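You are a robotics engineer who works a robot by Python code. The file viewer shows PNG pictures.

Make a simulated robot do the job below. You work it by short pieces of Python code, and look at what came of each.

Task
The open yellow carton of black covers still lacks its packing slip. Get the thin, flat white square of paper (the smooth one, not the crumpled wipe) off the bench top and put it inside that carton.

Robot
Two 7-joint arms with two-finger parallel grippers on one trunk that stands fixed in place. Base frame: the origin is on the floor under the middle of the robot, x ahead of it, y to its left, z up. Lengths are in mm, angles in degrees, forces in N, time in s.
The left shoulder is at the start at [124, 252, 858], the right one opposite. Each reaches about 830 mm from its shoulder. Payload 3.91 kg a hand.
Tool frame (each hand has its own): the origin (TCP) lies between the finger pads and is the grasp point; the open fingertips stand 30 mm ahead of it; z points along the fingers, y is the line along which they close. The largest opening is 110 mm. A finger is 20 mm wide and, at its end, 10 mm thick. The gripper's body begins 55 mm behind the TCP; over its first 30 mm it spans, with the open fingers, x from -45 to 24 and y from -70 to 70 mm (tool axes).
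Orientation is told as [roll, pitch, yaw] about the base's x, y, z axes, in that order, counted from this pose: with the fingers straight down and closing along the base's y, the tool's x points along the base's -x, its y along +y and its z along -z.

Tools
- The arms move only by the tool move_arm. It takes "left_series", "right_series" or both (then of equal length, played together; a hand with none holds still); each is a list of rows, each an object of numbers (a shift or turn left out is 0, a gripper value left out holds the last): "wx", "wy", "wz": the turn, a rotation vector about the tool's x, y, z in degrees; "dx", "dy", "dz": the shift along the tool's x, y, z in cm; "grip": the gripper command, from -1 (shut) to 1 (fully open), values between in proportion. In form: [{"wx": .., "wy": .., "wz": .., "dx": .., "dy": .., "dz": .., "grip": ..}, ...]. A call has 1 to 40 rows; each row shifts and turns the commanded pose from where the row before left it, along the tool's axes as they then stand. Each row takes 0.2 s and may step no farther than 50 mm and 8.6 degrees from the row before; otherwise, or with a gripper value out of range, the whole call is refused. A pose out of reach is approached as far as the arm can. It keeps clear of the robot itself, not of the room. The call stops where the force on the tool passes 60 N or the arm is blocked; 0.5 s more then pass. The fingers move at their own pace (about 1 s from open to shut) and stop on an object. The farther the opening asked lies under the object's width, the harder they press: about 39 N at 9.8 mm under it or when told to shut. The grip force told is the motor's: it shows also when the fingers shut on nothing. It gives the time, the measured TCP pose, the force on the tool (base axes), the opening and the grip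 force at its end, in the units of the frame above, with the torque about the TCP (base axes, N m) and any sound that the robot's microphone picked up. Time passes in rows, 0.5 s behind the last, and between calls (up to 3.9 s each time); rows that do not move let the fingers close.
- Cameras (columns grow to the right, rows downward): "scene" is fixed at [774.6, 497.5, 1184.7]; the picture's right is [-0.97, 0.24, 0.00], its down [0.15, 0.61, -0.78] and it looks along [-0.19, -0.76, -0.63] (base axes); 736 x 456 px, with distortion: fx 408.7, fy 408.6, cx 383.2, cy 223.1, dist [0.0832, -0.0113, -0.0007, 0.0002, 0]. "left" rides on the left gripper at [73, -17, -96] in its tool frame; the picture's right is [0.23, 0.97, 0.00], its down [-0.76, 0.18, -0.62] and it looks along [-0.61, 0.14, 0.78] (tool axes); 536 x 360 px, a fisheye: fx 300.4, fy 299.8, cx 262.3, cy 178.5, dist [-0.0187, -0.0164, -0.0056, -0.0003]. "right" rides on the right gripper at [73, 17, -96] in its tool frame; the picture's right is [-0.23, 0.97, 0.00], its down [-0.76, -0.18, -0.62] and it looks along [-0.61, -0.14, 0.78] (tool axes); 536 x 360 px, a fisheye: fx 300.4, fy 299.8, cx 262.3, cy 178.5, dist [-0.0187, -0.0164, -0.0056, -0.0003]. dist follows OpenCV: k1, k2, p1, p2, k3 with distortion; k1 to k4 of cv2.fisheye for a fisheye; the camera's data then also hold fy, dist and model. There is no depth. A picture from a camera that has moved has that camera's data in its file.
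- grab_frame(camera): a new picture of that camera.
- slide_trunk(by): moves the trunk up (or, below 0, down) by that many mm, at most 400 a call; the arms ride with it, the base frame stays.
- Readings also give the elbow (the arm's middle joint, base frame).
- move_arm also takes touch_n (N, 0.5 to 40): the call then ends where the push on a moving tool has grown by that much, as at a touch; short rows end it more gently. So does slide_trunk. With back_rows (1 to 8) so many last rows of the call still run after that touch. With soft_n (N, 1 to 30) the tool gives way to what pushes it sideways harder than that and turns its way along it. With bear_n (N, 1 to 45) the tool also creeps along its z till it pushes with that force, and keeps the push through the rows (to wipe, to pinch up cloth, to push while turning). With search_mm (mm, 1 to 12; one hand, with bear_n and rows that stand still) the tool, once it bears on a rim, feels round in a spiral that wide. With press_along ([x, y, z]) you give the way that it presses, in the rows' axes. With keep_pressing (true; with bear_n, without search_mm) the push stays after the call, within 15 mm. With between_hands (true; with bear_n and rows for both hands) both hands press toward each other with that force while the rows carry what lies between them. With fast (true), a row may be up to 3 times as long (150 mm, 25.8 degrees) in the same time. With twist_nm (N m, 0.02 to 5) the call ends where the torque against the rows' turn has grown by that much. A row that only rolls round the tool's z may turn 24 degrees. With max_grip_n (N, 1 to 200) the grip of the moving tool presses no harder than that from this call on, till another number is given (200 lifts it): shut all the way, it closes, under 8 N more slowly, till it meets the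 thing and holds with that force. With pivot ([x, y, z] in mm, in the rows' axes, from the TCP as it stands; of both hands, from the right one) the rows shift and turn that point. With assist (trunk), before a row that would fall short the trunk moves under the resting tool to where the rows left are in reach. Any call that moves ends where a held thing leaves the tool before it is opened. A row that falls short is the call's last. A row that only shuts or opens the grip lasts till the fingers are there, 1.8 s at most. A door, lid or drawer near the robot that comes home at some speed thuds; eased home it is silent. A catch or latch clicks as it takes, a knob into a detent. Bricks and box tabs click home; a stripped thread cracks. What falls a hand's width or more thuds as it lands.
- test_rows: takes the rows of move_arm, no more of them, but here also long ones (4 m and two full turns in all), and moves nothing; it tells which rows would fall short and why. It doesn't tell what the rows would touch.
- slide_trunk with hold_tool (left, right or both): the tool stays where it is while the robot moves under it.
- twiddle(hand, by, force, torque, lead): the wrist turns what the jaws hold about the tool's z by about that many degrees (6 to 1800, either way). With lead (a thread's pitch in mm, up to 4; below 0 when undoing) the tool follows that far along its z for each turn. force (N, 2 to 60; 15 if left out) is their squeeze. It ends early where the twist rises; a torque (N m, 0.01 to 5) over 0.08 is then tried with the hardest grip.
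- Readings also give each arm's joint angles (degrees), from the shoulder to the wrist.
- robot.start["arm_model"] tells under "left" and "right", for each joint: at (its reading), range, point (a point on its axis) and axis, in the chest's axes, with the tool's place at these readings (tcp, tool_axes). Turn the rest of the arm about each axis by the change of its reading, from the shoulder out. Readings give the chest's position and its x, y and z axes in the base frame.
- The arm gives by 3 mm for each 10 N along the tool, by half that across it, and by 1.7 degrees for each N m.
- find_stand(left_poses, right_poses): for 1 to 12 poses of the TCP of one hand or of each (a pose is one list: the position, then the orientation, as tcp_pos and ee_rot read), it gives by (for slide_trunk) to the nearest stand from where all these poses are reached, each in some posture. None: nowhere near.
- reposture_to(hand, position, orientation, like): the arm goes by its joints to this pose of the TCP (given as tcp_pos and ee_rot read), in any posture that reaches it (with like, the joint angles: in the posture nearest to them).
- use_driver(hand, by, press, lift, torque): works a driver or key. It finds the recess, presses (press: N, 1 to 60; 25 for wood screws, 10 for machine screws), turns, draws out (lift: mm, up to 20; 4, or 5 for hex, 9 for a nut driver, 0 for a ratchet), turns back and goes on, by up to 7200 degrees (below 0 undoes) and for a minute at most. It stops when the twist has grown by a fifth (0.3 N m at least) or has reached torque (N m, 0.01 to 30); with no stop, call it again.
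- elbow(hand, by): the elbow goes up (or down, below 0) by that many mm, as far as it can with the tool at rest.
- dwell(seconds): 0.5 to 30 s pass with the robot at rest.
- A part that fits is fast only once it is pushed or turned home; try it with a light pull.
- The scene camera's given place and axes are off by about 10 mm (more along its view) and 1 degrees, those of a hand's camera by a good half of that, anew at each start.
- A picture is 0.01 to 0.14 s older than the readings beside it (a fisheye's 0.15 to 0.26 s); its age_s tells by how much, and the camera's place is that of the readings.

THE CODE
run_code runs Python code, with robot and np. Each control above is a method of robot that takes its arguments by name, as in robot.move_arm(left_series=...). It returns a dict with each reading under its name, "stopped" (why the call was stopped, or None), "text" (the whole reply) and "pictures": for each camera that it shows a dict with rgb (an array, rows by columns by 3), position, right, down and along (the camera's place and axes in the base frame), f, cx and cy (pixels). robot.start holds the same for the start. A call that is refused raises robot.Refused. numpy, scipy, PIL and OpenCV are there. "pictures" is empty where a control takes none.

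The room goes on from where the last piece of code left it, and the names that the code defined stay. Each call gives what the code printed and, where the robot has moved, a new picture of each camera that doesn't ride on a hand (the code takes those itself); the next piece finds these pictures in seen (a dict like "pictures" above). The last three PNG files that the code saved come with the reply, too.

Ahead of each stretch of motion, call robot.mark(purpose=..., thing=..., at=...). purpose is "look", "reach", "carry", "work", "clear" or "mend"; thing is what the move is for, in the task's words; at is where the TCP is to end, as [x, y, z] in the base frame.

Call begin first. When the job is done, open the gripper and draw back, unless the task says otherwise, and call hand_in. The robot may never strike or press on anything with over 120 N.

Request:
begin()

```text
The code runs in /workdir/runs/start0.
time_s: 0.0
left_tcp_pos: [494.6, 62.6, 878.2]
left_ee_rot: [0.0, 0.0, 0.1]
left_wrist_force: [-1.2, 0.4, -0.1]
left_wrist_torque: [0.01, -0.02, -0.03]
left_finger_gap: 110.1
left_grip_force: 0.0
left_joint angles: [144.2, 19.0, -66.1, 98.0, 105.2, -115.2, 84.6]
left_elbow: [441.4, 335.1, 929.8]
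right_tcp_pos: [466.7, -364.2, 884.2]
right_ee_rot: [0.0, -0.1, -0.1]
right_wrist_force: [-0.3, -0.1, -0.5]
right_wrist_torque: [0.01, 0.02, 0.0]
right_finger_gap: 109.8
right_grip_force: 0.0
right_joint angles: [29.2, 124.5, 32.9, 109.4, 126.3, -91.7, 34.4]
right_elbow: [198.0, -518.5, 1046.1]
trunk travel left (down, up): [-125.0, 389.0]
chest position: [109.2, -0.3, 871.0]
chest axes: [[0.7257, 0.0, -0.688], [0.0, 1.0, 0.0], [0.688, 0.0, 0.7257]]
at 0 s; pictures: scene
```

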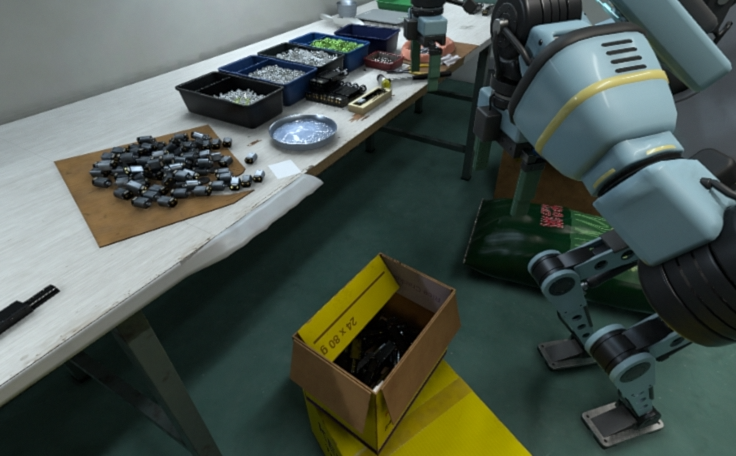

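```python
from PIL import Image
import cv2, json
print(robot.start.keys())
print(robot.start['arm_model'])
p=robot.start['pictures']['scene']
print({k:v for k,v in p.items() if k!='rgb'})
def save(p,name,s=2,crop=None):
    im=p['rgb'] if isinstance(p,dict) else p
    if crop: im=im[crop[1]:crop[3],crop[0]:crop[2]]
    im=cv2.resize(im,None,fx=s,fy=s,interpolation=cv2.INTER_CUBIC)
    Image.fromarray(im).save(name)
L=robot.grab_frame(camera='left'); R=robot.grab_frame(camera='right')
print(L.keys())
L0=L['pictures']['left'];R0=R['pictures']['right'];S0=p
print({k:v for k,v in L0.items() if k!='rgb'})
save(S0,'s.png');save(L0,'l.png');save(R0,'r.png')
```

```text
dict_keys(['stopped', 'text', 'time_s', 'left_tcp_pos', 'left_ee_rot', 'left_wrist_force', 'left_wrist_torque', 'left_finger_gap', 'left_grip_force', 'left_joint angles', 'left_elbow', 'right_tcp_pos', 'right_ee_rot', 'right_wrist_force', 'right_wrist_torque', 'right_finger_gap', 'right_grip_force', 'right_joint angles', 'right_elbow', 'trunk travel left (down, up)', 'chest position', 'chest axes', 'pictures', 'arm_model'])
{'left': {'at': [144.18, 19.02, -66.06, 98.0, 105.19, -115.17, 84.65], 'range': [[-66.0, 170.0], [-23.0, 147.0], [-147.0, 147.0], [2.0, 144.0], [-164.0, 164.0], [-115.0, 115.0], [-172.0, 172.0]], 'point': [[20.0, 182.0, 0.0], [20.0, 252.0, 0.0], [75.2, 284.5, 76.5], [199.5, 334.5, 269.5], [192.7, 252.0, 330.4], [144.6, 63.8, 407.2], [182.4, 63.8, 367.3]], 'axis': [[0.0, -1.0, 0.0], [-0.8109, 0.0, 0.5853], [-0.5533, -0.3258, -0.7666], [0.8185, -0.3837, -0.4277], [0.2302, 0.901, -0.3676], [-0.7225, -0.0948, -0.6849], [-0.688, -0.0001, 0.7258]], 'slides': [False, False, False, False, False, False, False], 'tcp': [275.3, 63.8, 269.3], 'tool_axes': [[-0.7258, -0.0016, -0.6879], [-0.0012, 1.0, -0.001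], [0.688, 0.0001, -0.7258]]}, 'right': {'at': [29.16, 124.49, 32.9, 109.45, 126.35, -91.71, 34.44], 'range': [[-66.0, 170.0], [-23.0, 147.0], [-147.0, 147.0], [2.0, 144.0], [-164.0, 164.0], [-115.0, 115.0], [-172.0, 172.0]], 'point': [[20.0, -182.0, 0.0], [20.0, -252.0, 0.0], [-7.5, -334.3, 49.4], [-56.4, -517.1, 188.6], [-2.2, -481.8, 268.5], [118.4, -363.9, 391.7], [156.3, -363.9, 351.8]], 'axis': [[0.0, -1.0, 0.0], [-0.8733, 0.0, -0.4872], [-0.2759, -0.8242, 0.4945], [-0.8115, 0.4755, 0.3397], [0.5776, 0.5644, 0.5897], [0.4095, -0.8253, 0.3888], [0.6886, 0.0001, -0.7251]], 'slides': [False, False, False, False, False, False, False], 'tcp': [249.3, -363.9, 254.0], 'tool_axes': [[-0.7251, 0.0011, -0.6886], [0.0007, 1.0, 0.0009], [0.6886, 0.0001, -0.7251]]}}
{'position': array([ 774.6,  497.5, 1184.7]), 'right': array([-0.9711,  0.2389,  0.    ]), 'down': array([ 0.1496,  0.6084, -0.7794]), 'along': array([-0.1862, -0.7568, -0.6265]), 'f': 408.7, 'cx': 383.2, 'cy': 223.1, 'fy': 408.6, 'dist': array([ 0.0832, -0.0113, -0.0007,  0.0002,  0.    ]), 'model': 'radial', 'age_s': 0.058}
dict_keys(['stopped', 'text', 'taken', 'pictures'])
{'position': array([422.3,  46.2, 973.2]), 'right': array([-2.284e-01,  9.736e-01, -7.000e-04]), 'down': array([0.7615, 0.179 , 0.6229]), 'along': array([ 0.6066,  0.1417, -0.7823]), 'f': 300.4, 'cx': 262.3, 'cy': 178.5, 'fy': 299.8, 'dist': array([-0.0187, -0.0164, -0.0056, -0.0003]), 'model': 'fisheye', 'age_s': 0.227}
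at 0 s; pictures: s.png, l.png, r.png
```

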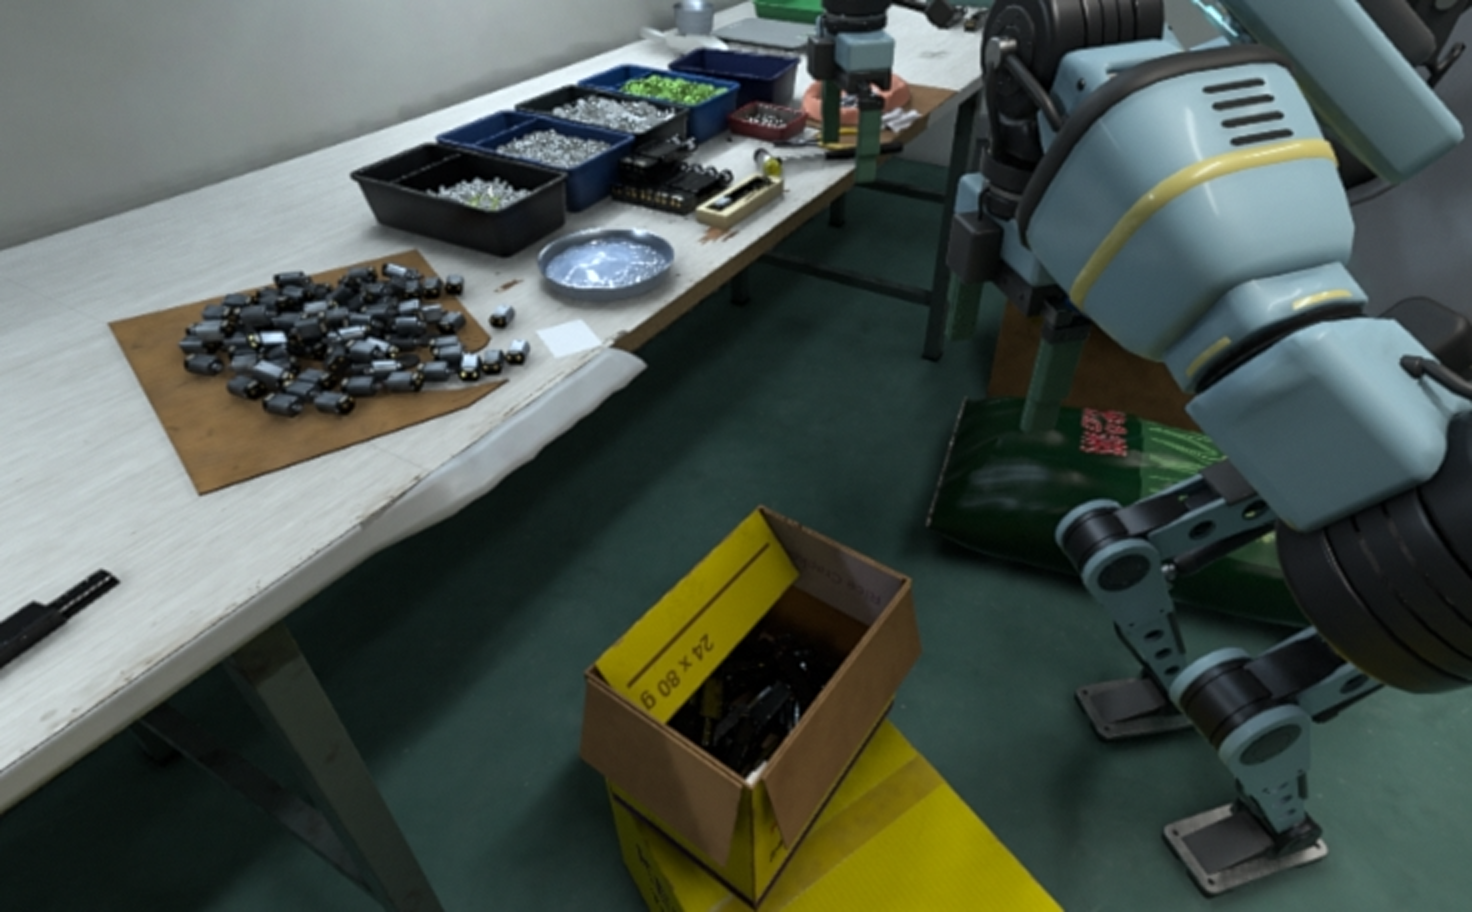

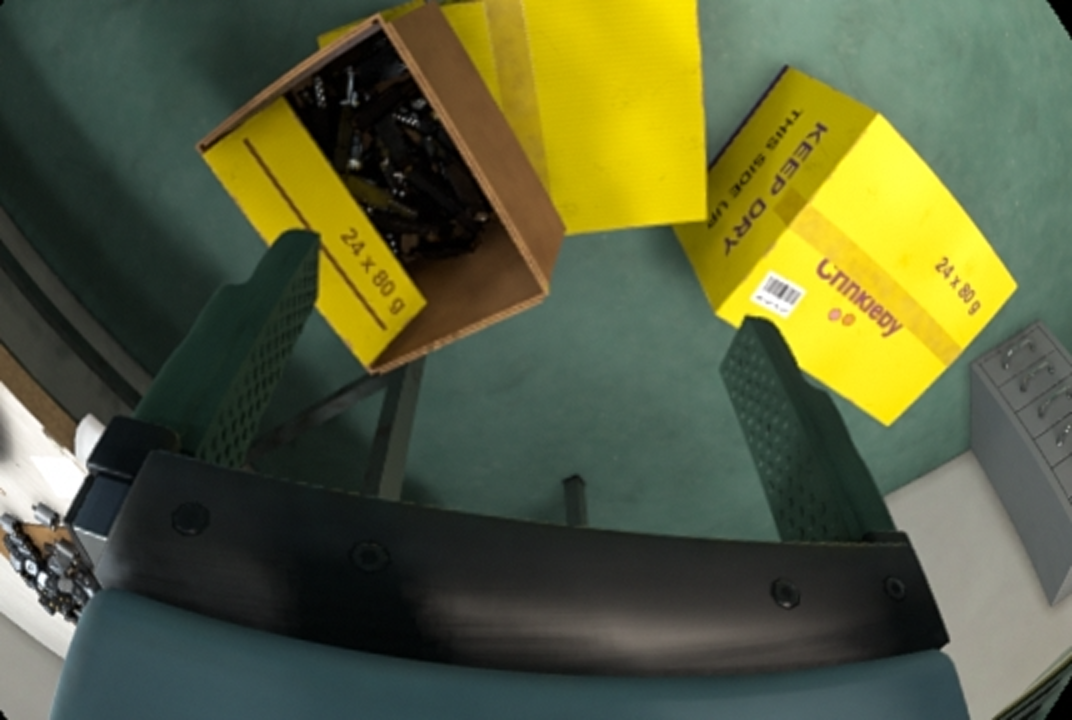

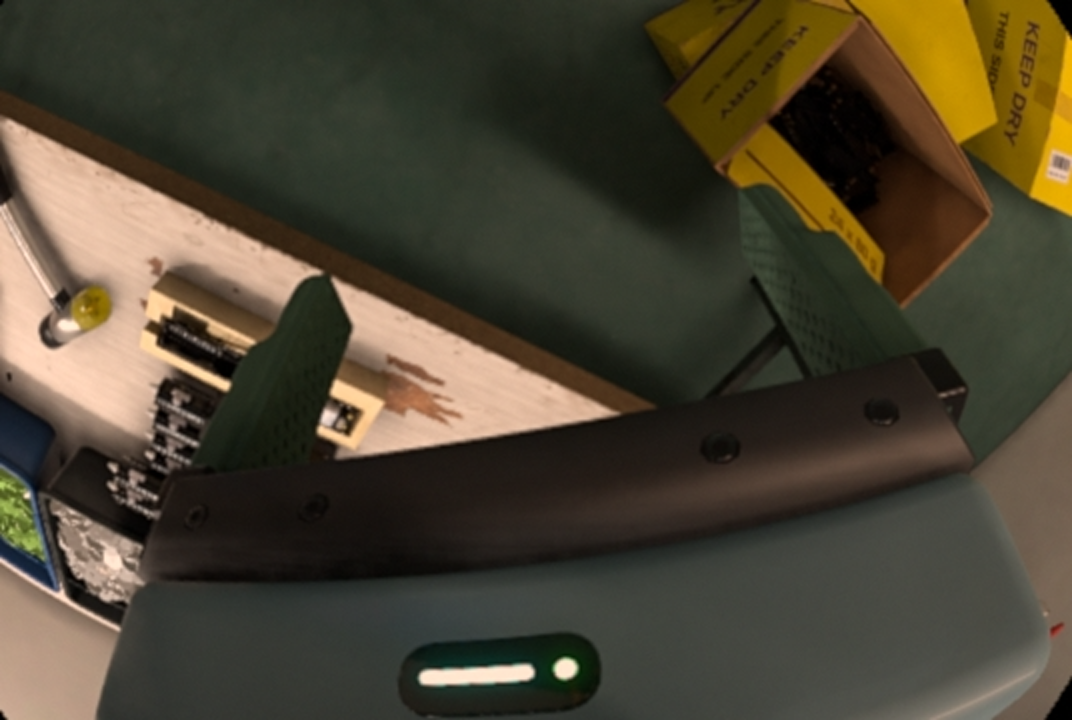

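```python
def ray(p,u,v):
    K=np.array([[p['f'],0,p['cx']],[0,p['fy'],p['cy']],[0,0,1.]])
    pt=np.array([[[u,v]]],float)
    if p['model']=='fisheye': x,y=cv2.fisheye.undistortPoints(pt,K,np.array(p['dist'],float))[0,0]
    else: x,y=cv2.undistortPoints(pt,K,np.array(p['dist'],float))[0,0]
    d=x*p['right']+y*p['down']+p['along']
    return np.array(p['position'],float),d/np.linalg.norm(d)
def onz(p,u,v,z):
    o,d=ray(p,u,v); return o+d*(z-o[2])/d[2]
def proj(p,X):
    X=np.atleast_2d(np.array(X,float))-p['position']
    Xc=np.stack([X@p['right'],X@p['down'],X@p['along']],1)
    K=np.array([[p['f'],0,p['cx']],[0,p['fy'],p['cy']],[0,0,1.]])
    if p['model']=='fisheye': return cv2.fisheye.projectPoints(Xc[:,None],np.zeros(3),np.zeros(3),K,np.array(p['dist'],float))[0][:,0]
    return cv2.projectPoints(Xc[:,None],np.zeros(3),np.zeros(3),K,np.array(p['dist'],float))[0][:,0]
def tri(*obs):
    A=np.zeros((3,3));b=np.zeros(3);rs=[]
    for p,u,v in obs:
        o,d=ray(p,u,v);M=np.eye(3)-np.outer(d,d);A+=M;b+=M@o;rs.append((o,M))
    X=np.linalg.solve(A,b)
    return X.round(1),[round(float(np.linalg.norm(M@(X-o))),1) for o,M in rs]
save(S0,'a.png',8,(220,120,360,230))
save(S0,'b.png',5,(270,230,490,456))
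save(L0,'c.png',8,(0,160,110,340))
```

```text
at 0 s; pictures: a.png, b.png, c.png
```

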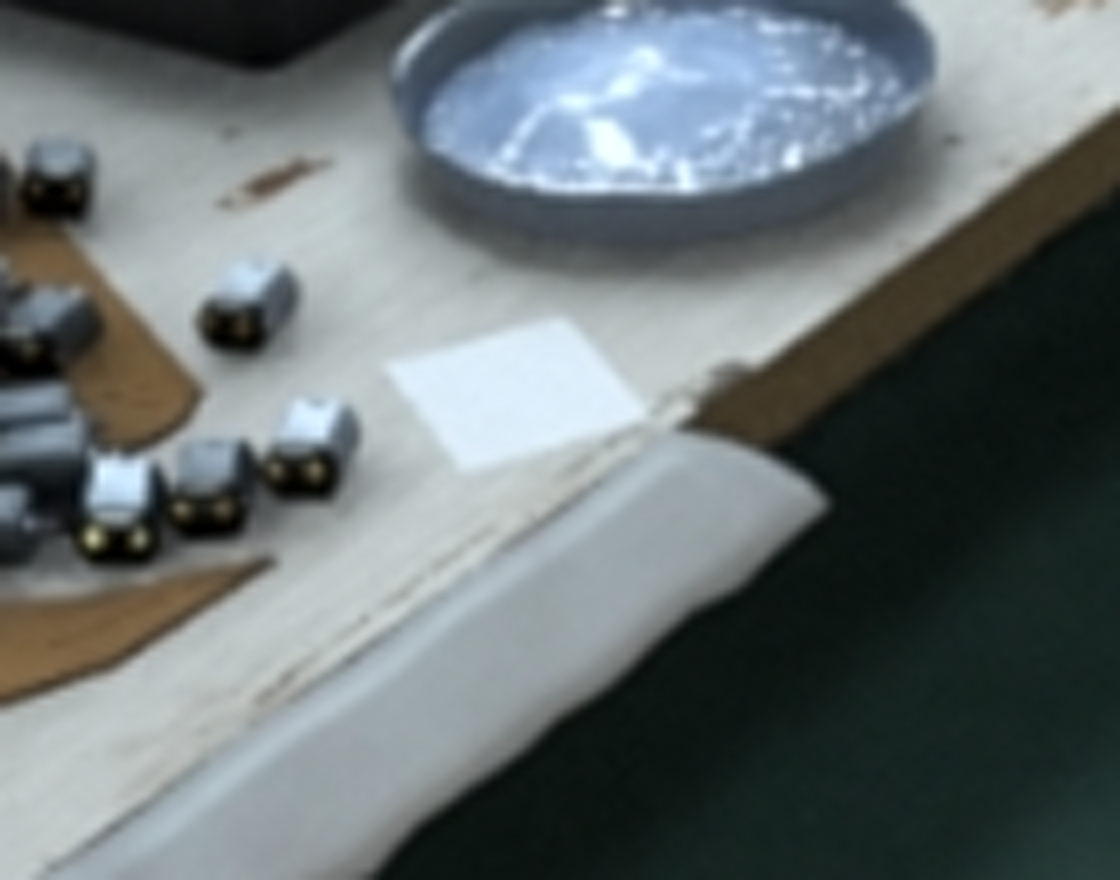

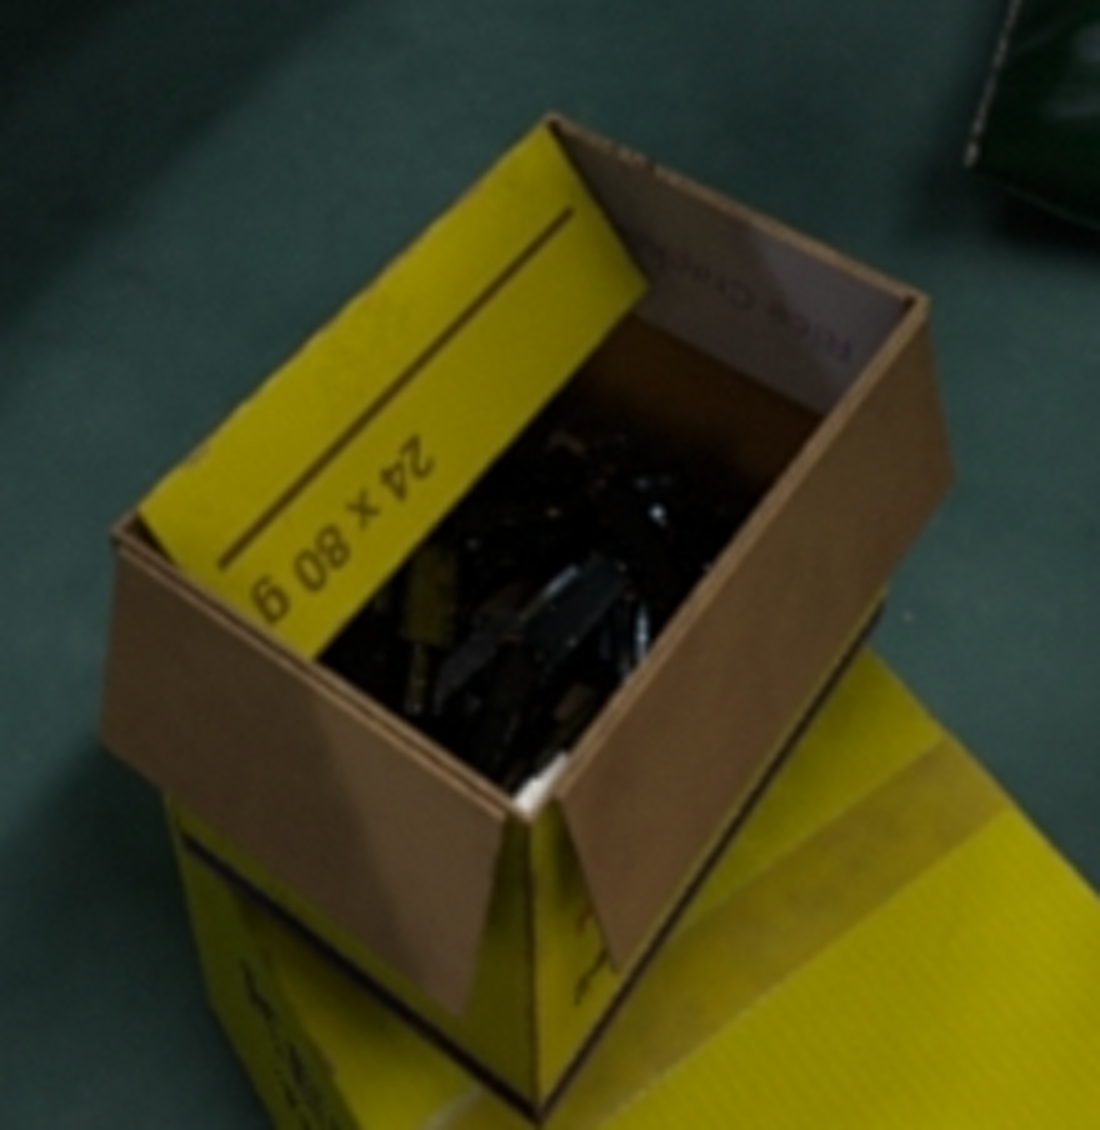

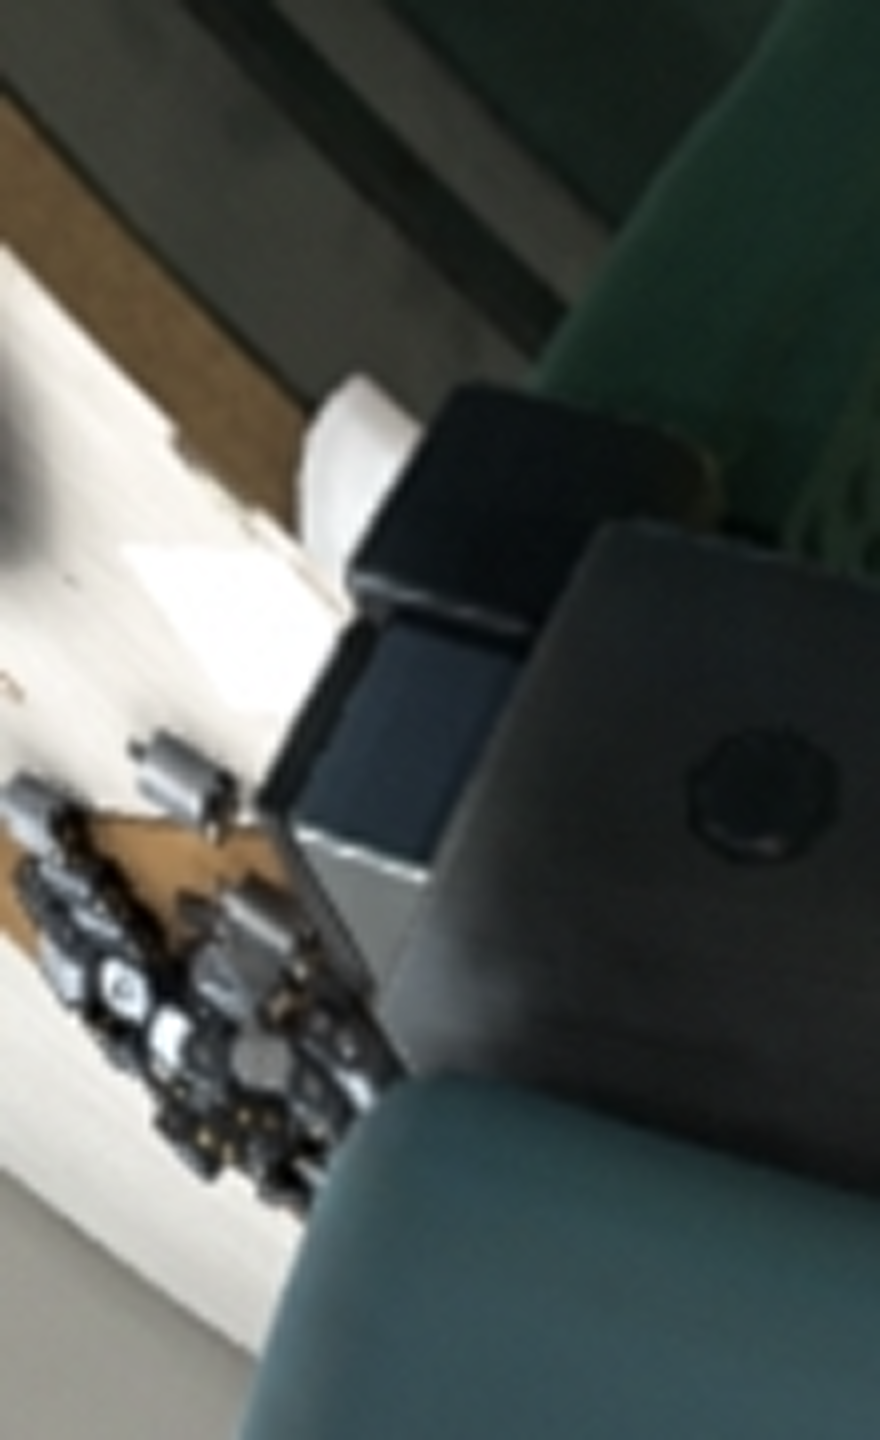

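```python
def sa(x,y): return (S0,220+(x+.5)/8-.5,120+(y+.5)/8-.5)
def sb(x,y): return (S0,270+(x+.5)/5-.5,230+(y+.5)/5-.5)
def lc(x,y): return (L0,(x+.5)/8-.5,160+(y+.5)/8-.5)
def h(p,x,y): return (p,(x+.5)/2-.5,(y+.5)/2-.5)
print('paper A',tri(sa(562,316),lc(122,545)))
print('paper B',tri(sa(384,364),lc(235,710)))
print('paper D',tri(sa(648,414),lc(275,548)))
print('motor',tri(sa(250,303),lc(185,785)))
print('strip tip',tri(sa(832,503),lc(358,375)))
print('scuff',tri(h(S0,712,236),h(R0,420,400)))
print('box corner',tri(h(S0,783,183),h(R0,165,272)))
print('yellow head',tri(h(S0,772,165),h(R0,90,307)))
print('carton c1',tri(sb(550,115),h(L0,197,148),h(R0,665,100)), tri(sb(550,115),h(L0,197,148)))
print('carton c2',tri(sb(928,298),h(L0,380,15)))
print('carton c3',tri(sb(525,820),h(L0,548,293),h(R0,992,212)))
print('carton c4',tri(sb(113,535),h(L0,372,373),h(R0,903,305)))
print('flap1',tri(sb(648,285),h(L0,285,97)))
print('c1 R',tri(sb(550,115),h(R0,718,168)))
print('c2 R',tri(sb(928,298),h(R0,858,15)))
```

```text
paper A (array([ 784. , -277.4,  751.7]), [0.7, 0.7])
paper B (array([ 829.1, -261.8,  753.3]), [0.0, 0.0])
paper D (array([ 766.6, -225.5,  750.7]), [0.7, 0.7])
motor (array([ 860.2, -288.6,  760.2]), [0.3, 0.3])
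strip tip (array([ 725.7, -197.6,  736. ]), [0.6, 0.6])
scuff (array([ 605. , -459.1,  738.3]), [7.7, 7.7])
box corner (array([ 484. , -557.7,  755.4]), [11.2, 11.2])
yellow head (array([ 484.8, -623.4,  756.6]), [9.7, 9.7])
carton c1 (array([ 593.2, -243.6,  461.9]), [12.8, 45.5, 51.1]) (array([ 612.6, -198.2,  521. ]), [0.6, 0.6])
carton c2 (array([482.6, -47.6, 521.9]), [1.6, 1.6])
carton c3 (array([700.1, 128.3, 493.3]), [3.6, 13.4, 12.2])
carton c4 (array([816.9, -12.5, 509.2]), [13.7, 16.7, 29.5])
flap1 (array([ 578.9, -140.1,  455.7]), [0.6, 0.6])
c1 R (array([ 603.6, -222.9,  494.8]), [3.0, 3.0])
c2 R (array([469.1, -70.8, 492.1]), [0.6, 0.6])
at 0 s; pictures: none, as the robot has not moved
```

```python
def ortho(p,z,x0,x1,y0,y1,s=2.0,grid=50,name=None,gam=1.0):
    # image: up=+x, left=+y
    xs=np.arange(x1,x0,-1/s); ys=np.arange(y1,y0,-1/s)
    X,Y=np.meshgrid(xs,ys,indexing='ij')
    P=np.stack([X.ravel(),Y.ravel(),np.full(X.size,float(z))],1)
    uv=proj(p,P).reshape(X.shape+(2,)).astype(np.float32)
    behind=((P-p['position'])@p['along']).reshape(X.shape)<=1
    uv[behind]=-10
    im=cv2.remap(p['rgb'],uv[...,0],uv[...,1],cv2.INTER_CUBIC)
    if gam!=1: im=(255*(im/255.)**gam).astype(np.uint8)
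    im=np.ascontiguousarray(im)
    if grid:
        for x in np.arange(np.ceil(x0/grid)*grid,x1,grid):
            r=int((x1-x)*s); cv2.putText(im,str(int(x)),(2,r-2),0,0.45,(255,0,0),1)
            for y in np.arange(np.ceil(y0/grid)*grid,y1,grid):
                c=int((y1-y)*s); cv2.drawMarker(im,(c,r),(255,0,0),cv2.MARKER_CROSS,7,1)
        for y in np.arange(np.ceil(y0/grid)*grid,y1,grid):
            c=int((y1-y)*s); cv2.putText(im,str(int(y)),(c+2,12),0,0.45,(255,0,0),1)
    if name: Image.fromarray(im).save(name)
    return im
for n,c in dict(A=(562,316),B=(384,364),C=(462,474),D=(648,414)).items(): print(n,onz(*sa(*c),751.5).round(1))
for n,c in dict(e1=(1120,105),e2=(760,372),e3=(690,415),e4=(50,870)).items(): print(n,onz(*sa(*c),751.5).round(1))
for n,c in dict(c1=(550,115),c2=(928,298),c3=(525,820),c4=(113,535)).items(): print(n,onz(*sb(*c),521).round(1))
print(tri(sb(525,820),h(L0,548,293)),tri(sb(113,535),h(L0,372,373)),tri(sb(315,660),h(L0,427,300)))
ortho(S0,751.5,550,1000,-500,0,2,name='a.png')
ortho(S0,521,400,900,-300,200,2,name='b.png',gam=0.6)
ortho(L0,521,400,900,-300,200,2,name='c.png',gam=0.6)
```

```text
A [ 784.  -279.2  751.5]
B [ 829.3 -265.   751.5]
C [ 812.7 -208.1  751.5]
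D [ 766.7 -225.5  751.5]
e1 [ 619.1 -364.   751.5]
e2 [ 737.4 -239.3  751.5]
e3 [ 756.6 -222.6  751.5]
e4 [900.8 -74.3 751.5]
c1 [ 612.4 -197.5  521. ]
c2 [481.3 -46.9 521. ]
c3 [701.5 139.5 521. ]
c4 [829.2  -9.2 521. ]
(array([701.2, 133.6, 511.9]), [1.2, 1.2]) (array([831. , -16.5, 514.7]), [2.3, 2.3]) (array([762.3,  25.8, 467.9]), [2.3, 2.3])
at 0 s; pictures: a.png, b.png, c.png
```

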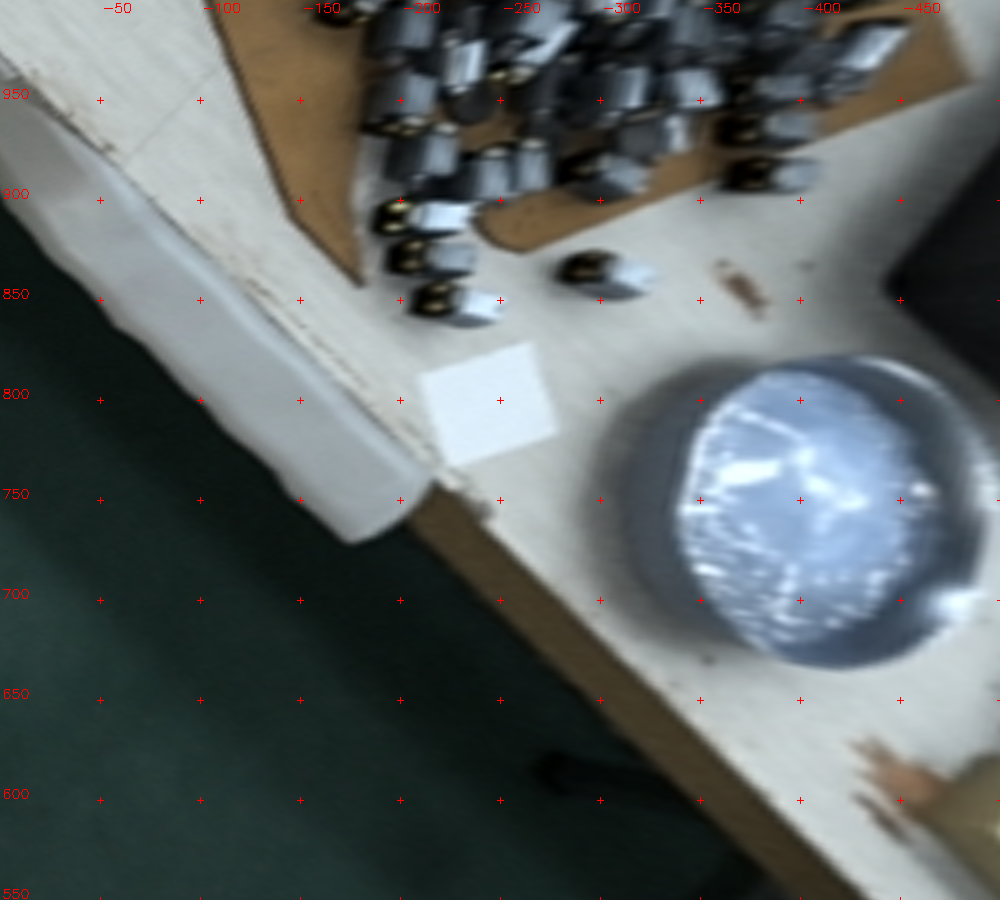

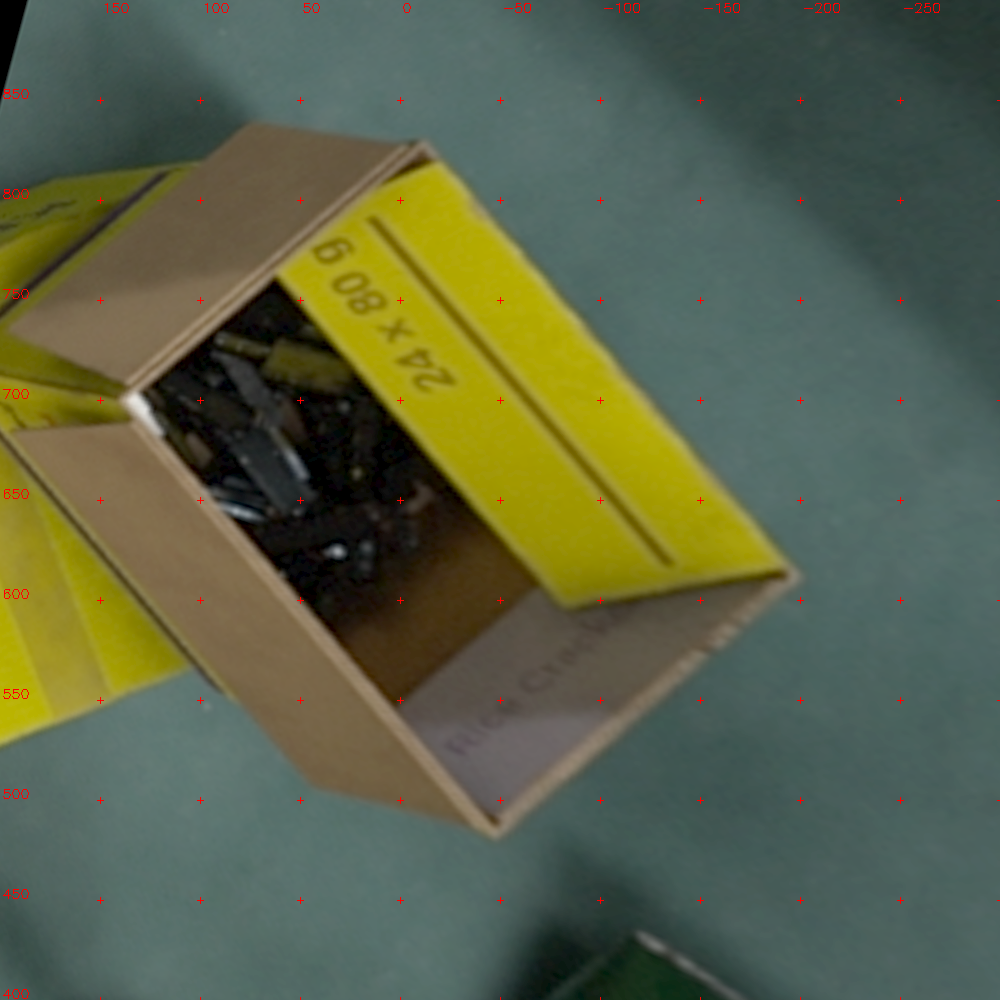

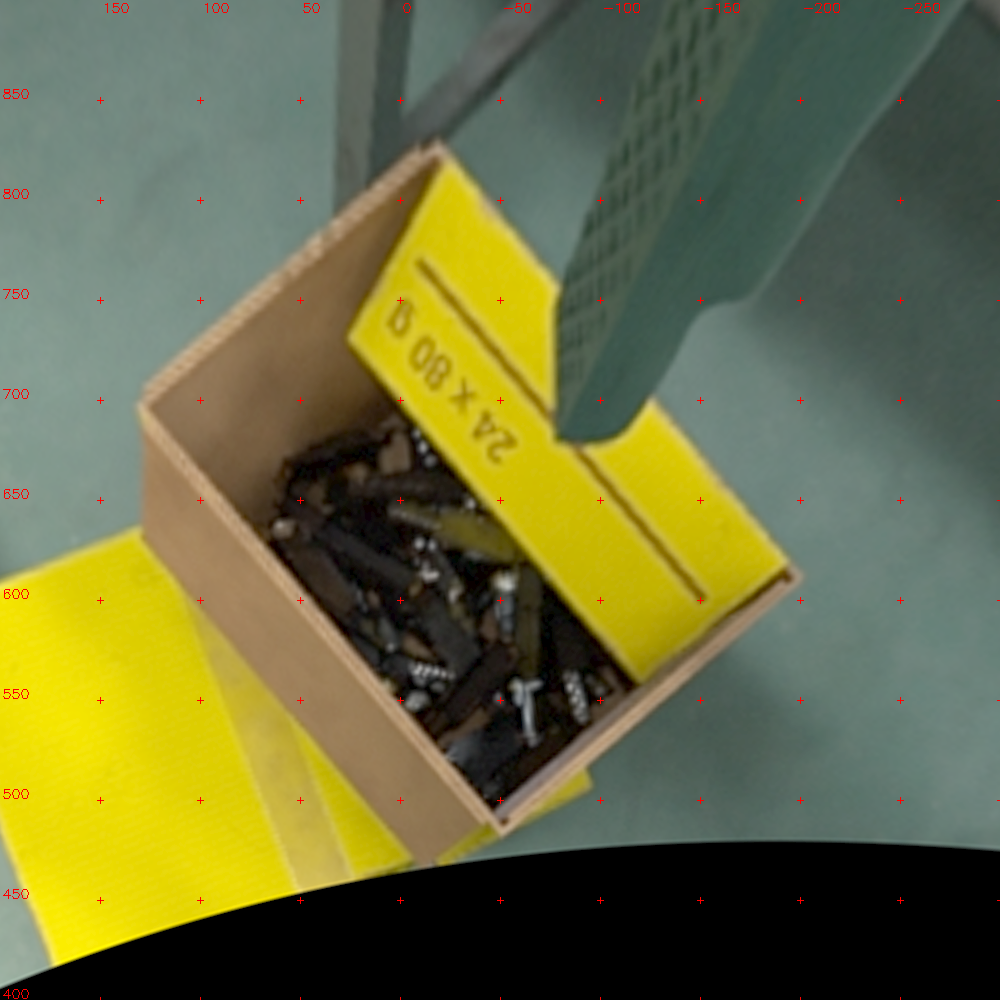

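```python
# carton bottom
o,d=ray(*sb(540,1120)); 
for z in (280,300,320,340,360): print(z,onz(*sb(540,1120),z).round())
ims=[]
for z in (330,360,390,420):
    a=ortho(S0,z,500,800,-150,150,1.2,gam=0.45); b=ortho(L0,z,500,800,-150,150,1.2,gam=0.6); c=ortho(R0,z,500,800,-150,150,1.2,gam=0.45)
    ims.append(np.vstack([a,b,c]))
Image.fromarray(np.hstack(ims)).save('a.png')
from scipy.spatial.transform import Rotation as Rot
R00=np.diag([-1.,1,-1])
def R_of(rpy): return Rot.from_euler('xyz',rpy,degrees=True).as_matrix()@R00
def rpy_of(Rm): return Rot.from_matrix(Rm@R00.T).as_euler('xyz',degrees=True)
def toolR(head,tilt,yup):
    hh=np.array([np.cos(np.radians(head)),np.sin(np.radians(head)),0]);Z=np.array([0,0,1.]);th=np.radians(tilt)
    z=hh*np.cos(th)-Z*np.sin(th);u=hh*np.sin(th)+Z*np.cos(th)
    y=u*(1 if yup else -1)
    return np.stack([np.cross(y,z),y,z],1)
def row(p0,R0_,p1,R1,grip=None):
    d=R0_.T@(np.array(p1)-p0)/10; w=Rot.from_matrix(R0_.T@R1).as_rotvec(degrees=True)
    r=dict(dx=float(d[0]),dy=float(d[1]),dz=float(d[2]),wx=float(w[0]),wy=float(w[1]),wz=float(w[2]))
    if grip is not None: r['grip']=float(grip)
    return r
st=robot.start
for hand in ('right','left'):
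  p0=np.array(st[hand+'_tcp_pos']);Rr=R_of(st[hand+'_ee_rot'])
  for yup in (0,1):
    P=[(p0,Rr),(np.array([690,-190,800.]),toolR(-33,40,yup)),(np.array([752,-214,728.]),toolR(-33,40,yup)),(np.array([690,-219,728.]),toolR(-33,40,yup)),(np.array([700,-228,753.]),toolR(-33,5,yup)),(np.array([640,-60,720.]),toolR(-33,50,yup)),(np.array([635,0,480.]),toolR(-33,80,yup))]
    rows=[row(*P[i],*P[i+1]) for i in range(len(P)-1)]
    r=robot.test_rows(**{hand+'_series':rows})
    print(hand,yup,r['text'])
```

```text
280 [697. 134. 280.]
300 [699. 142. 300.]
320 [700. 150. 320.]
340 [702. 158. 340.]
360 [704. 166. 360.]
right 0 right hand would fall short: row 1, 2, 3, 4, 5, 6 (row 1: joint 2 at its end (1 is at the shoulder); short by 44.0 mm and 11.0 degrees; another posture of the arm reaches the last pose; with assist the robot looks for a place from which the rows are in reach)
right 1 right hand would fall short: row 1, 2, 3, 4, 5, 6 (row 1: joint 2, 7 at its end (1 is at the shoulder); short by 21.0 mm and 9.0 degrees; another posture of the arm reaches the last pose; with assist the robot looks for a place from which the rows are in reach)
left 0 left hand would fall short: row 2, 3 (row 2: the arm would meet the robot's body; short by 73.0 mm and 0.0 degrees; another posture of the arm reaches the last pose; with assist the robot looks for a place from which the rows are in reach)
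left 1 left hand would fall short: row 2, 3 (row 2: the arm would meet the robot's body; short by 86.0 mm and 0.0 degrees; another posture of the arm reaches the last pose; with assist the robot looks for a place from which the rows are in reach)
at 0 s; pictures: scene, a.png
```

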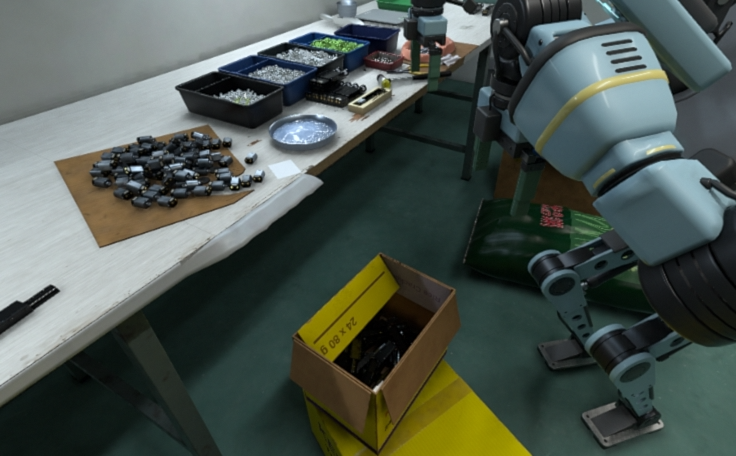

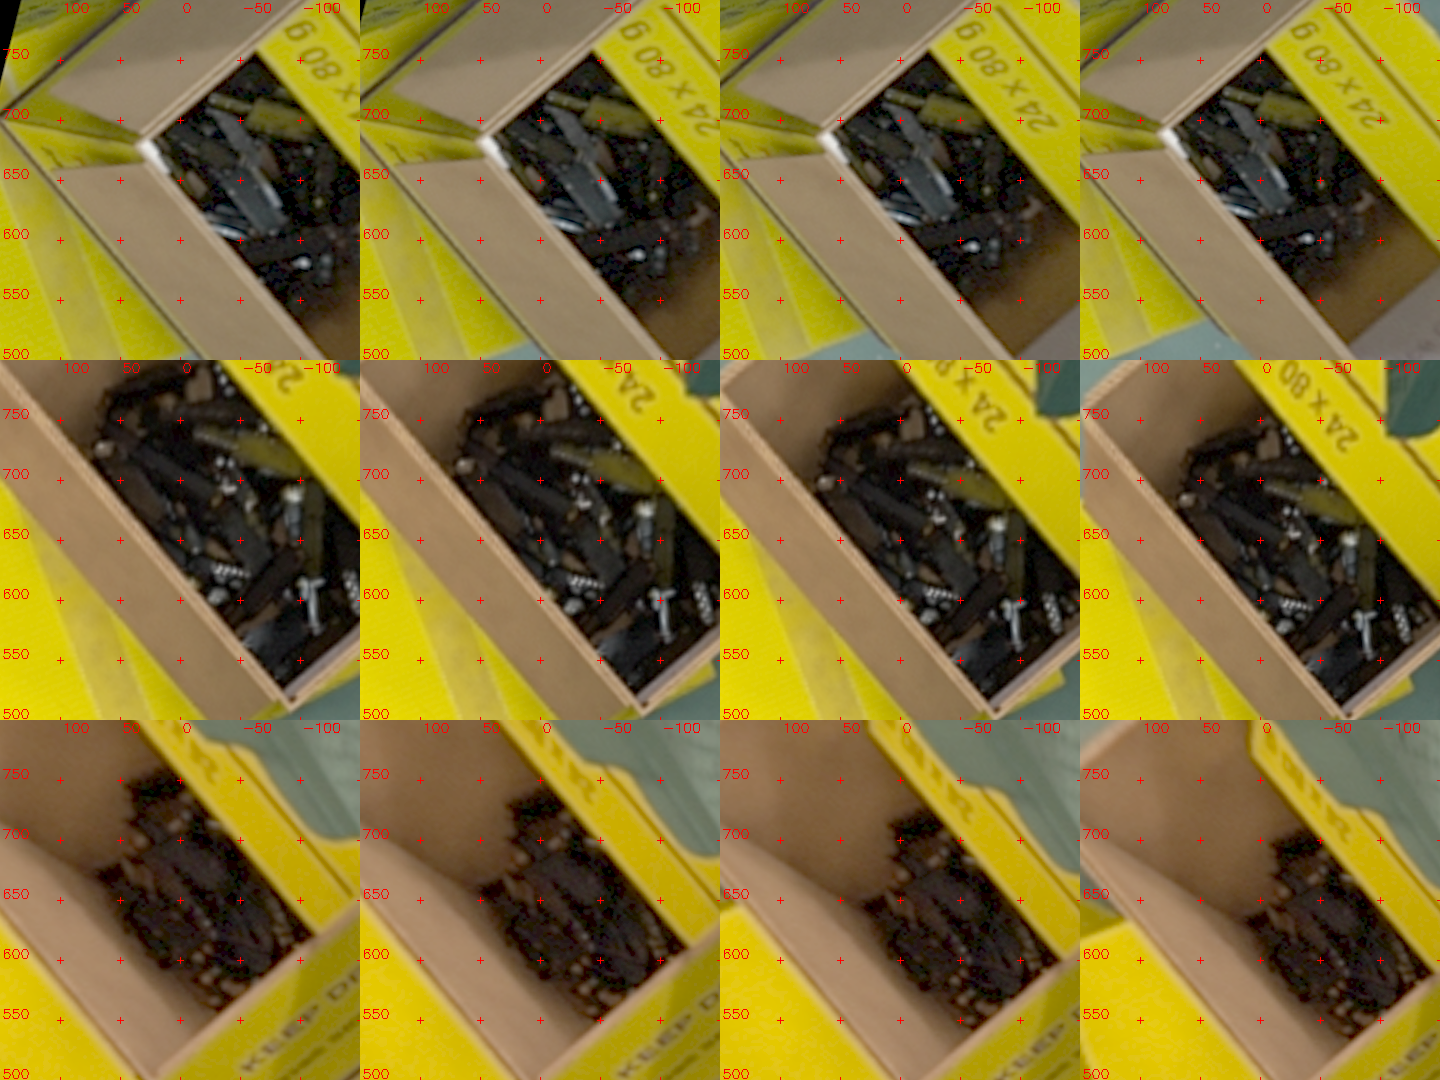

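```python
from scipy.optimize import least_squares
AM=robot.start['arm_model']
CP=np.array(st['chest position']);CA=np.array(st['chest axes']).T
print(CA)
def fk(hand,q,CP=CP,CA=CA):
    m=AM[hand];Rm=np.eye(3);t=np.zeros(3);pts=[]
    for i in range(7):
        a=np.array(m['axis'][i]);a/=np.linalg.norm(a);c=np.array(m['point'][i])
        pts.append(CP+CA@(Rm@c+t))
        Ri=Rot.from_rotvec(a*np.radians(q[i]-m['at'][i])).as_matrix()
        t=Rm@(c-Ri@c)+t;Rm=Rm@Ri
    T=np.array(m['tool_axes']).T
    return CP+CA@(Rm@np.array(m['tcp'])+t),CA@Rm@T,np.array(pts)
for hand in ('left','right'):
    p_,R_,pts=fk(hand,AM[hand]['at']);print(p_.round(1),R_.round(2),pts.round())
def ik(hand,p,Rt,q0,w=0.02):
    rg=np.array(AM[hand]['range'])
    def f(q):
        a,b,_=fk(hand,q)
        return np.r_[a-p,Rot.from_matrix(Rt@b.T).as_rotvec(degrees=True)*3,w*(q-q0)]
    s=least_squares(f,np.clip(q0,rg[:,0]+1.1,rg[:,1]-1.1),bounds=(rg[:,0]+1,rg[:,1]-1),max_nfev=60)
    return s.x,np.linalg.norm(s.fun[:6])
rng=np.random.default_rng(0)
for hand in ('right',):
  rg=np.array(AM[hand]['range'])
  for yup in (0,1):
    for nm,p_,R_ in (('drag',[752,-214,728.],toolR(-33,40,yup)),('pinch',[700,-228,753.],toolR(-33,5,yup))):
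        print(hand,yup,nm)
        for k in range(10):
            q,e=ik(hand,np.array(p_),R_,rng.uniform(rg[:,0],rg[:,1]),0.005)
            if e<1: print('  ',q.round(),fk(hand,q)[2][3].round())
```

```text
[[ 0.7257  0.      0.688 ]
 [ 0.      1.      0.    ]
 [-0.688   0.      0.7257]]
[494.3  63.5 877. ] [[-1. -0. -0.]
 [-0.  1.  0.]
 [ 0.  0. -1.]] [[ 124.  182.  857.]
 [ 124.  252.  857.]
 [ 216.  284.  875.]
 [ 439.  334.  929.]
 [ 476.  252.  978.]
 [ 494.   64. 1067.]
 [ 494.   64. 1012.]]
[ 464.9 -364.2  883.8] [[-1.  0.  0.]
 [ 0.  1.  0.]
 [-0.  0. -1.]] [[ 124. -182.  857.]
 [ 124. -252.  857.]
 [ 138. -335.  912.]
 [ 198. -517. 1047.]
 [ 292. -482. 1067.]
 [ 465. -364. 1074.]
 [ 465. -364. 1019.]]
right 0 drag
   [ 113.   22.  -60.   83. -163.   99.  163.] [ 428. -351.  762.]
   [ 146.   24. -110.   83. -128.   80. -171.] [ 433. -364.  914.]
   [ 148.   24. -114.   83. -125.   78. -169.] [ 433. -360.  925.]
   [ 95.   1. -22.  83. -20. -98. -47.] [ 403. -246.  673.]
right 0 pinch
   [ 86.  17. -42. 103. -38. -89. -30.] [ 358. -333.  633.]
   [ 70. -22.  -3. 103. 117.  53. 119.] [ 287. -126.  594.]
   [ 72.  -7. -16. 103. -56. -67. -51.] [ 308. -204.  583.]
   [ 154.   21. -133.  103.   26.  -97.   39.] [ 430. -350.  950.]
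right 1 drag
   [ 113.   22.  -60.   83. -163.   99.  -17.] [ 428. -351.  762.]
   [ 92. -20.   4.  83. -45. -86. 114.] [ 378. -140.  672.]
   [ 100.    9.  -33.   83.   -8. -100.  143.] [ 413. -288.  694.]
   [ 113.   22.  -60.   83. -163.   99.  -17.] [ 428. -351.  762.]
right 1 pinch
   [ 73.  -5. -18. 103. -55. -69. 131.] [ 313. -217.  584.]
   [ 90.  21. -48. 103. -34. -92. 154.] [ 367. -350.  651.]
   [ 106.   30.  -70.  103.  -18. -101.  171.] [ 397. -395.  729.]
   [ 145.   27. -121.  103. -163.  101.   29.] [ 429. -378.  906.]
   [ 126.   32.  -95.  103.   -2. -104. -171.] [ 418. -404.  814.]
at 0 s; pictures: none, as the robot has not moved
```

```python
def tcp_for_tip(tip,Rt,gap,upper_sign):
    # tip = inner edge of the finger at y=upper_sign*gap/2
    return np.array(tip,float)-30*Rt[:,2]-upper_sign*gap/2*Rt[:,1]
def test(hand,poses,state=None):
    s=state or st
    P=[(np.array(s[hand+'_tcp_pos']),R_of(s[hand+'_ee_rot']))]+poses
    rows=[row(*P[i],*P[i+1]) for i in range(len(P)-1)]
    return robot.test_rows(**{hand+'_series':rows})['text']
for yup in (0,1):
  for head in (-25,-40,-55):
    for tilt in (10,25):
        Rt=toolR(head,tilt,yup);p=tcp_for_tip([798,-244,751],Rt,60,1 if yup else -1)
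        print(yup,head,tilt,test('left',[(p,Rt)]))
        print('   ',robot.find_stand(left_poses=[list(map(float,np.r_[p,rpy_of(Rt)]))])['text'])
```

```text
0 -25 10 left hand would fall short: row 1 (row 1: the arm would meet the robot's body; short by 22.0 mm and 5.0 degrees; no clear posture reaches the last pose from here; with assist the robot looks for a place from which the rows are in reach)
    by: None
0 -25 25 left hand would fall short: row 1 (row 1: the arm would meet the robot's body; short by 38.0 mm and 8.0 degrees; no clear posture reaches the last pose from here; with assist the robot looks for a place from which the rows are in reach)
    by: None
0 -40 10 left hand would fall short: row 1 (row 1: the arm would meet the robot's body; short by 4.0 mm and 1.0 degrees; the last pose is in reach with the trunk moved by -100.0 mm; with assist the robot looks for a place from which the rows are in reach)
    by: -100.0
0 -40 25 left hand would fall short: row 1 (row 1: the arm would meet the robot's body; short by 13.0 mm and 3.0 degrees; no clear posture reaches the last pose from here; with assist the robot looks for a place from which the rows are in reach)
    by: None
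0 -55 10 left hand would fall short: row 1 (row 1: the arm would meet the robot's body; short by 7.0 mm and 1.0 degrees; the last pose is in reach with the trunk moved by -50.0 mm; with assist the robot looks for a place from which the rows are in reach)
    by: -100.0
0 -55 25 left hand would fall short: row 1 (row 1: the arm would meet the robot's body; short by 18.0 mm and 3.0 degrees; no clear posture reaches the last pose from here; with assist the robot looks for a place from which the rows are in reach)
    by: None
1 -25 10 left hand would fall short: row 1 (row 1: the arm would meet the robot's body; short by 140.0 mm and 43.0 degrees; no clear posture reaches the last pose from here; with assist the robot looks for a place from which the rows are in reach)
    by: None
1 -25 25 left hand would fall short: row 1 (row 1: the arm would meet the robot's body; short by 130.0 mm and 40.0 degrees; no clear posture reaches the last pose from here; with assist the robot looks for a place from which the rows are in reach)
    by: None
1 -40 10 left hand would fall short: row 1 (row 1: the arm would meet the robot's body; short by 24.0 mm and 8.0 degrees; the last pose is in reach with the trunk moved by -100.0 mm; with assist the robot looks for a place from which the rows are in reach)
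    by: -100.0
1 -40 25 left hand would fall short: row 1 (row 1: the arm would meet the robot's body; short by 32.0 mm and 10.0 degrees; no clear posture reaches the last pose from here; with assist the robot looks for a place from which the rows are in reach)
    by: None
1 -55 10 left hand would fall short: row 1 (row 1: the arm would meet the robot's body; short by 8.0 mm and 3.0 degrees; the last pose is in reach with the trunk moved by -50.0 mm; with assist the robot looks for a place from which the rows are in reach)
    by: -100.0
1 -55 25 left hand would fall short: row 1 (row 1: the arm would meet the robot's body; short by 15.0 mm and 6.0 degrees; no clear posture reaches the last pose from here; with assist the robot looks for a place from which the rows are in reach)
    by: None
at 0 s; pictures: scene
```

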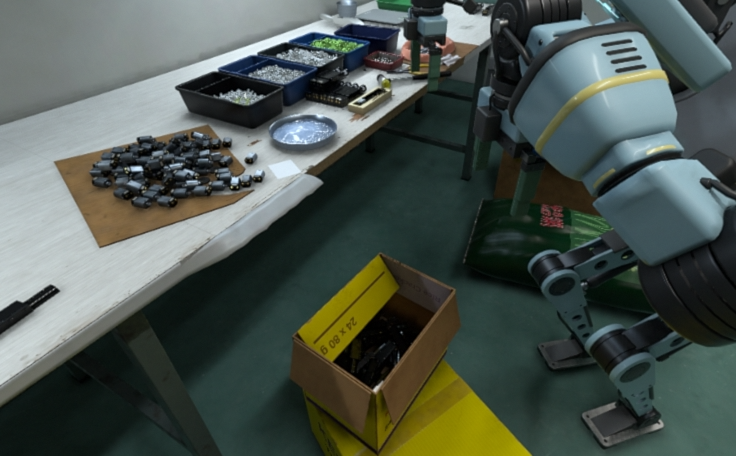

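```python
def toolF(head,tilt):
    # fingers closing horizontally, camera under the hand
    hh=np.array([np.cos(np.radians(head)),np.sin(np.radians(head)),0]);Z=np.array([0,0,1.]);th=np.radians(tilt)
    z=hh*np.cos(th)-Z*np.sin(th);y=np.cross(Z,hh)
    return np.stack([np.cross(y,z),y,z],1)
print(toolF(0,90).round(2))
for head in (0,12,25):
  for tilt in (50,60,70):
    Rt=toolF(head,tilt)
    ps=[(np.array(t_,float)-30*Rt[:,2],Rt) for t_ in ([800,-248,800],[805,-248,751],[735,-262,751],[720,-290,820])]
    print(head,tilt,test('right',ps))
for yup in (0,1):
  for head in (-30,-40,-50):
    Rt=toolR(head,3,yup)
    tip=np.array([724,-250,752.])
    ps=[(tip-100*Rt[:,2],Rt),(tip-30*Rt[:,2],Rt),(tip-100*Rt[:,2]+[0,0,20],Rt)]
    print(yup,head,test('left',ps))
```

```text
[[-1.  0.  0.]
 [ 0.  1.  0.]
 [-0.  0. -1.]]
0 50 every row is in reach
0 60 right hand would fall short: row 1, 2 (row 1: joint 2 at its end (1 is at the shoulder); short by 31.0 mm and 3.0 degrees; another posture of the arm reaches the last pose; with assist the robot looks for a place from which the rows are in reach)
0 70 right hand would fall short: row 1, 2, 3 (row 1: joint 2 at its end (1 is at the shoulder); short by 73.0 mm and 4.0 degrees; another posture of the arm reaches the last pose; with assist the robot looks for a place from which the rows are in reach)
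12 50 every row is in reach
12 60 right hand would fall short: row 1, 2 (row 1: joint 2 at its end (1 is at the shoulder); short by 18.0 mm and 2.0 degrees; another posture of the arm reaches the last pose; with assist the robot looks for a place from which the rows are in reach)
12 70 right hand would fall short: row 1, 2, 3 (row 1: joint 2 at its end (1 is at the shoulder); short by 67.0 mm and 4.0 degrees; another posture of the arm reaches the last pose; with assist the robot looks for a place from which the rows are in reach)
25 50 every row is in reach
25 60 right hand would fall short: row 1, 2 (row 1: joint 2 at its end (1 is at the shoulder); short by 15.0 mm and 2.0 degrees; another posture of the arm reaches the last pose; with assist the robot looks for a place from which the rows are in reach)
25 70 right hand would fall short: row 1, 2, 3 (row 1: joint 2 at its end (1 is at the shoulder); short by 65.0 mm and 6.0 degrees; another posture of the arm reaches the last pose; with assist the robot looks for a place from which the rows are in reach)
0 -30 every row is in reach
0 -40 every row is in reach
0 -50 every row is in reach
1 -30 left hand would fall short: row 2 (row 2: the arm would meet the robot's body; short by 35.0 mm and 0.0 degrees; another posture of the arm reaches the last pose; with assist the robot looks for a place from which the rows are in reach)
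1 -40 left hand would fall short: row 2 (row 2: the arm would meet the robot's body; short by 12.0 mm and 0.0 degrees; another posture of the arm reaches the last pose; with assist the robot looks for a place from which the rows are in reach)
1 -50 every row is in reach
at 0 s; pictures: scene
```

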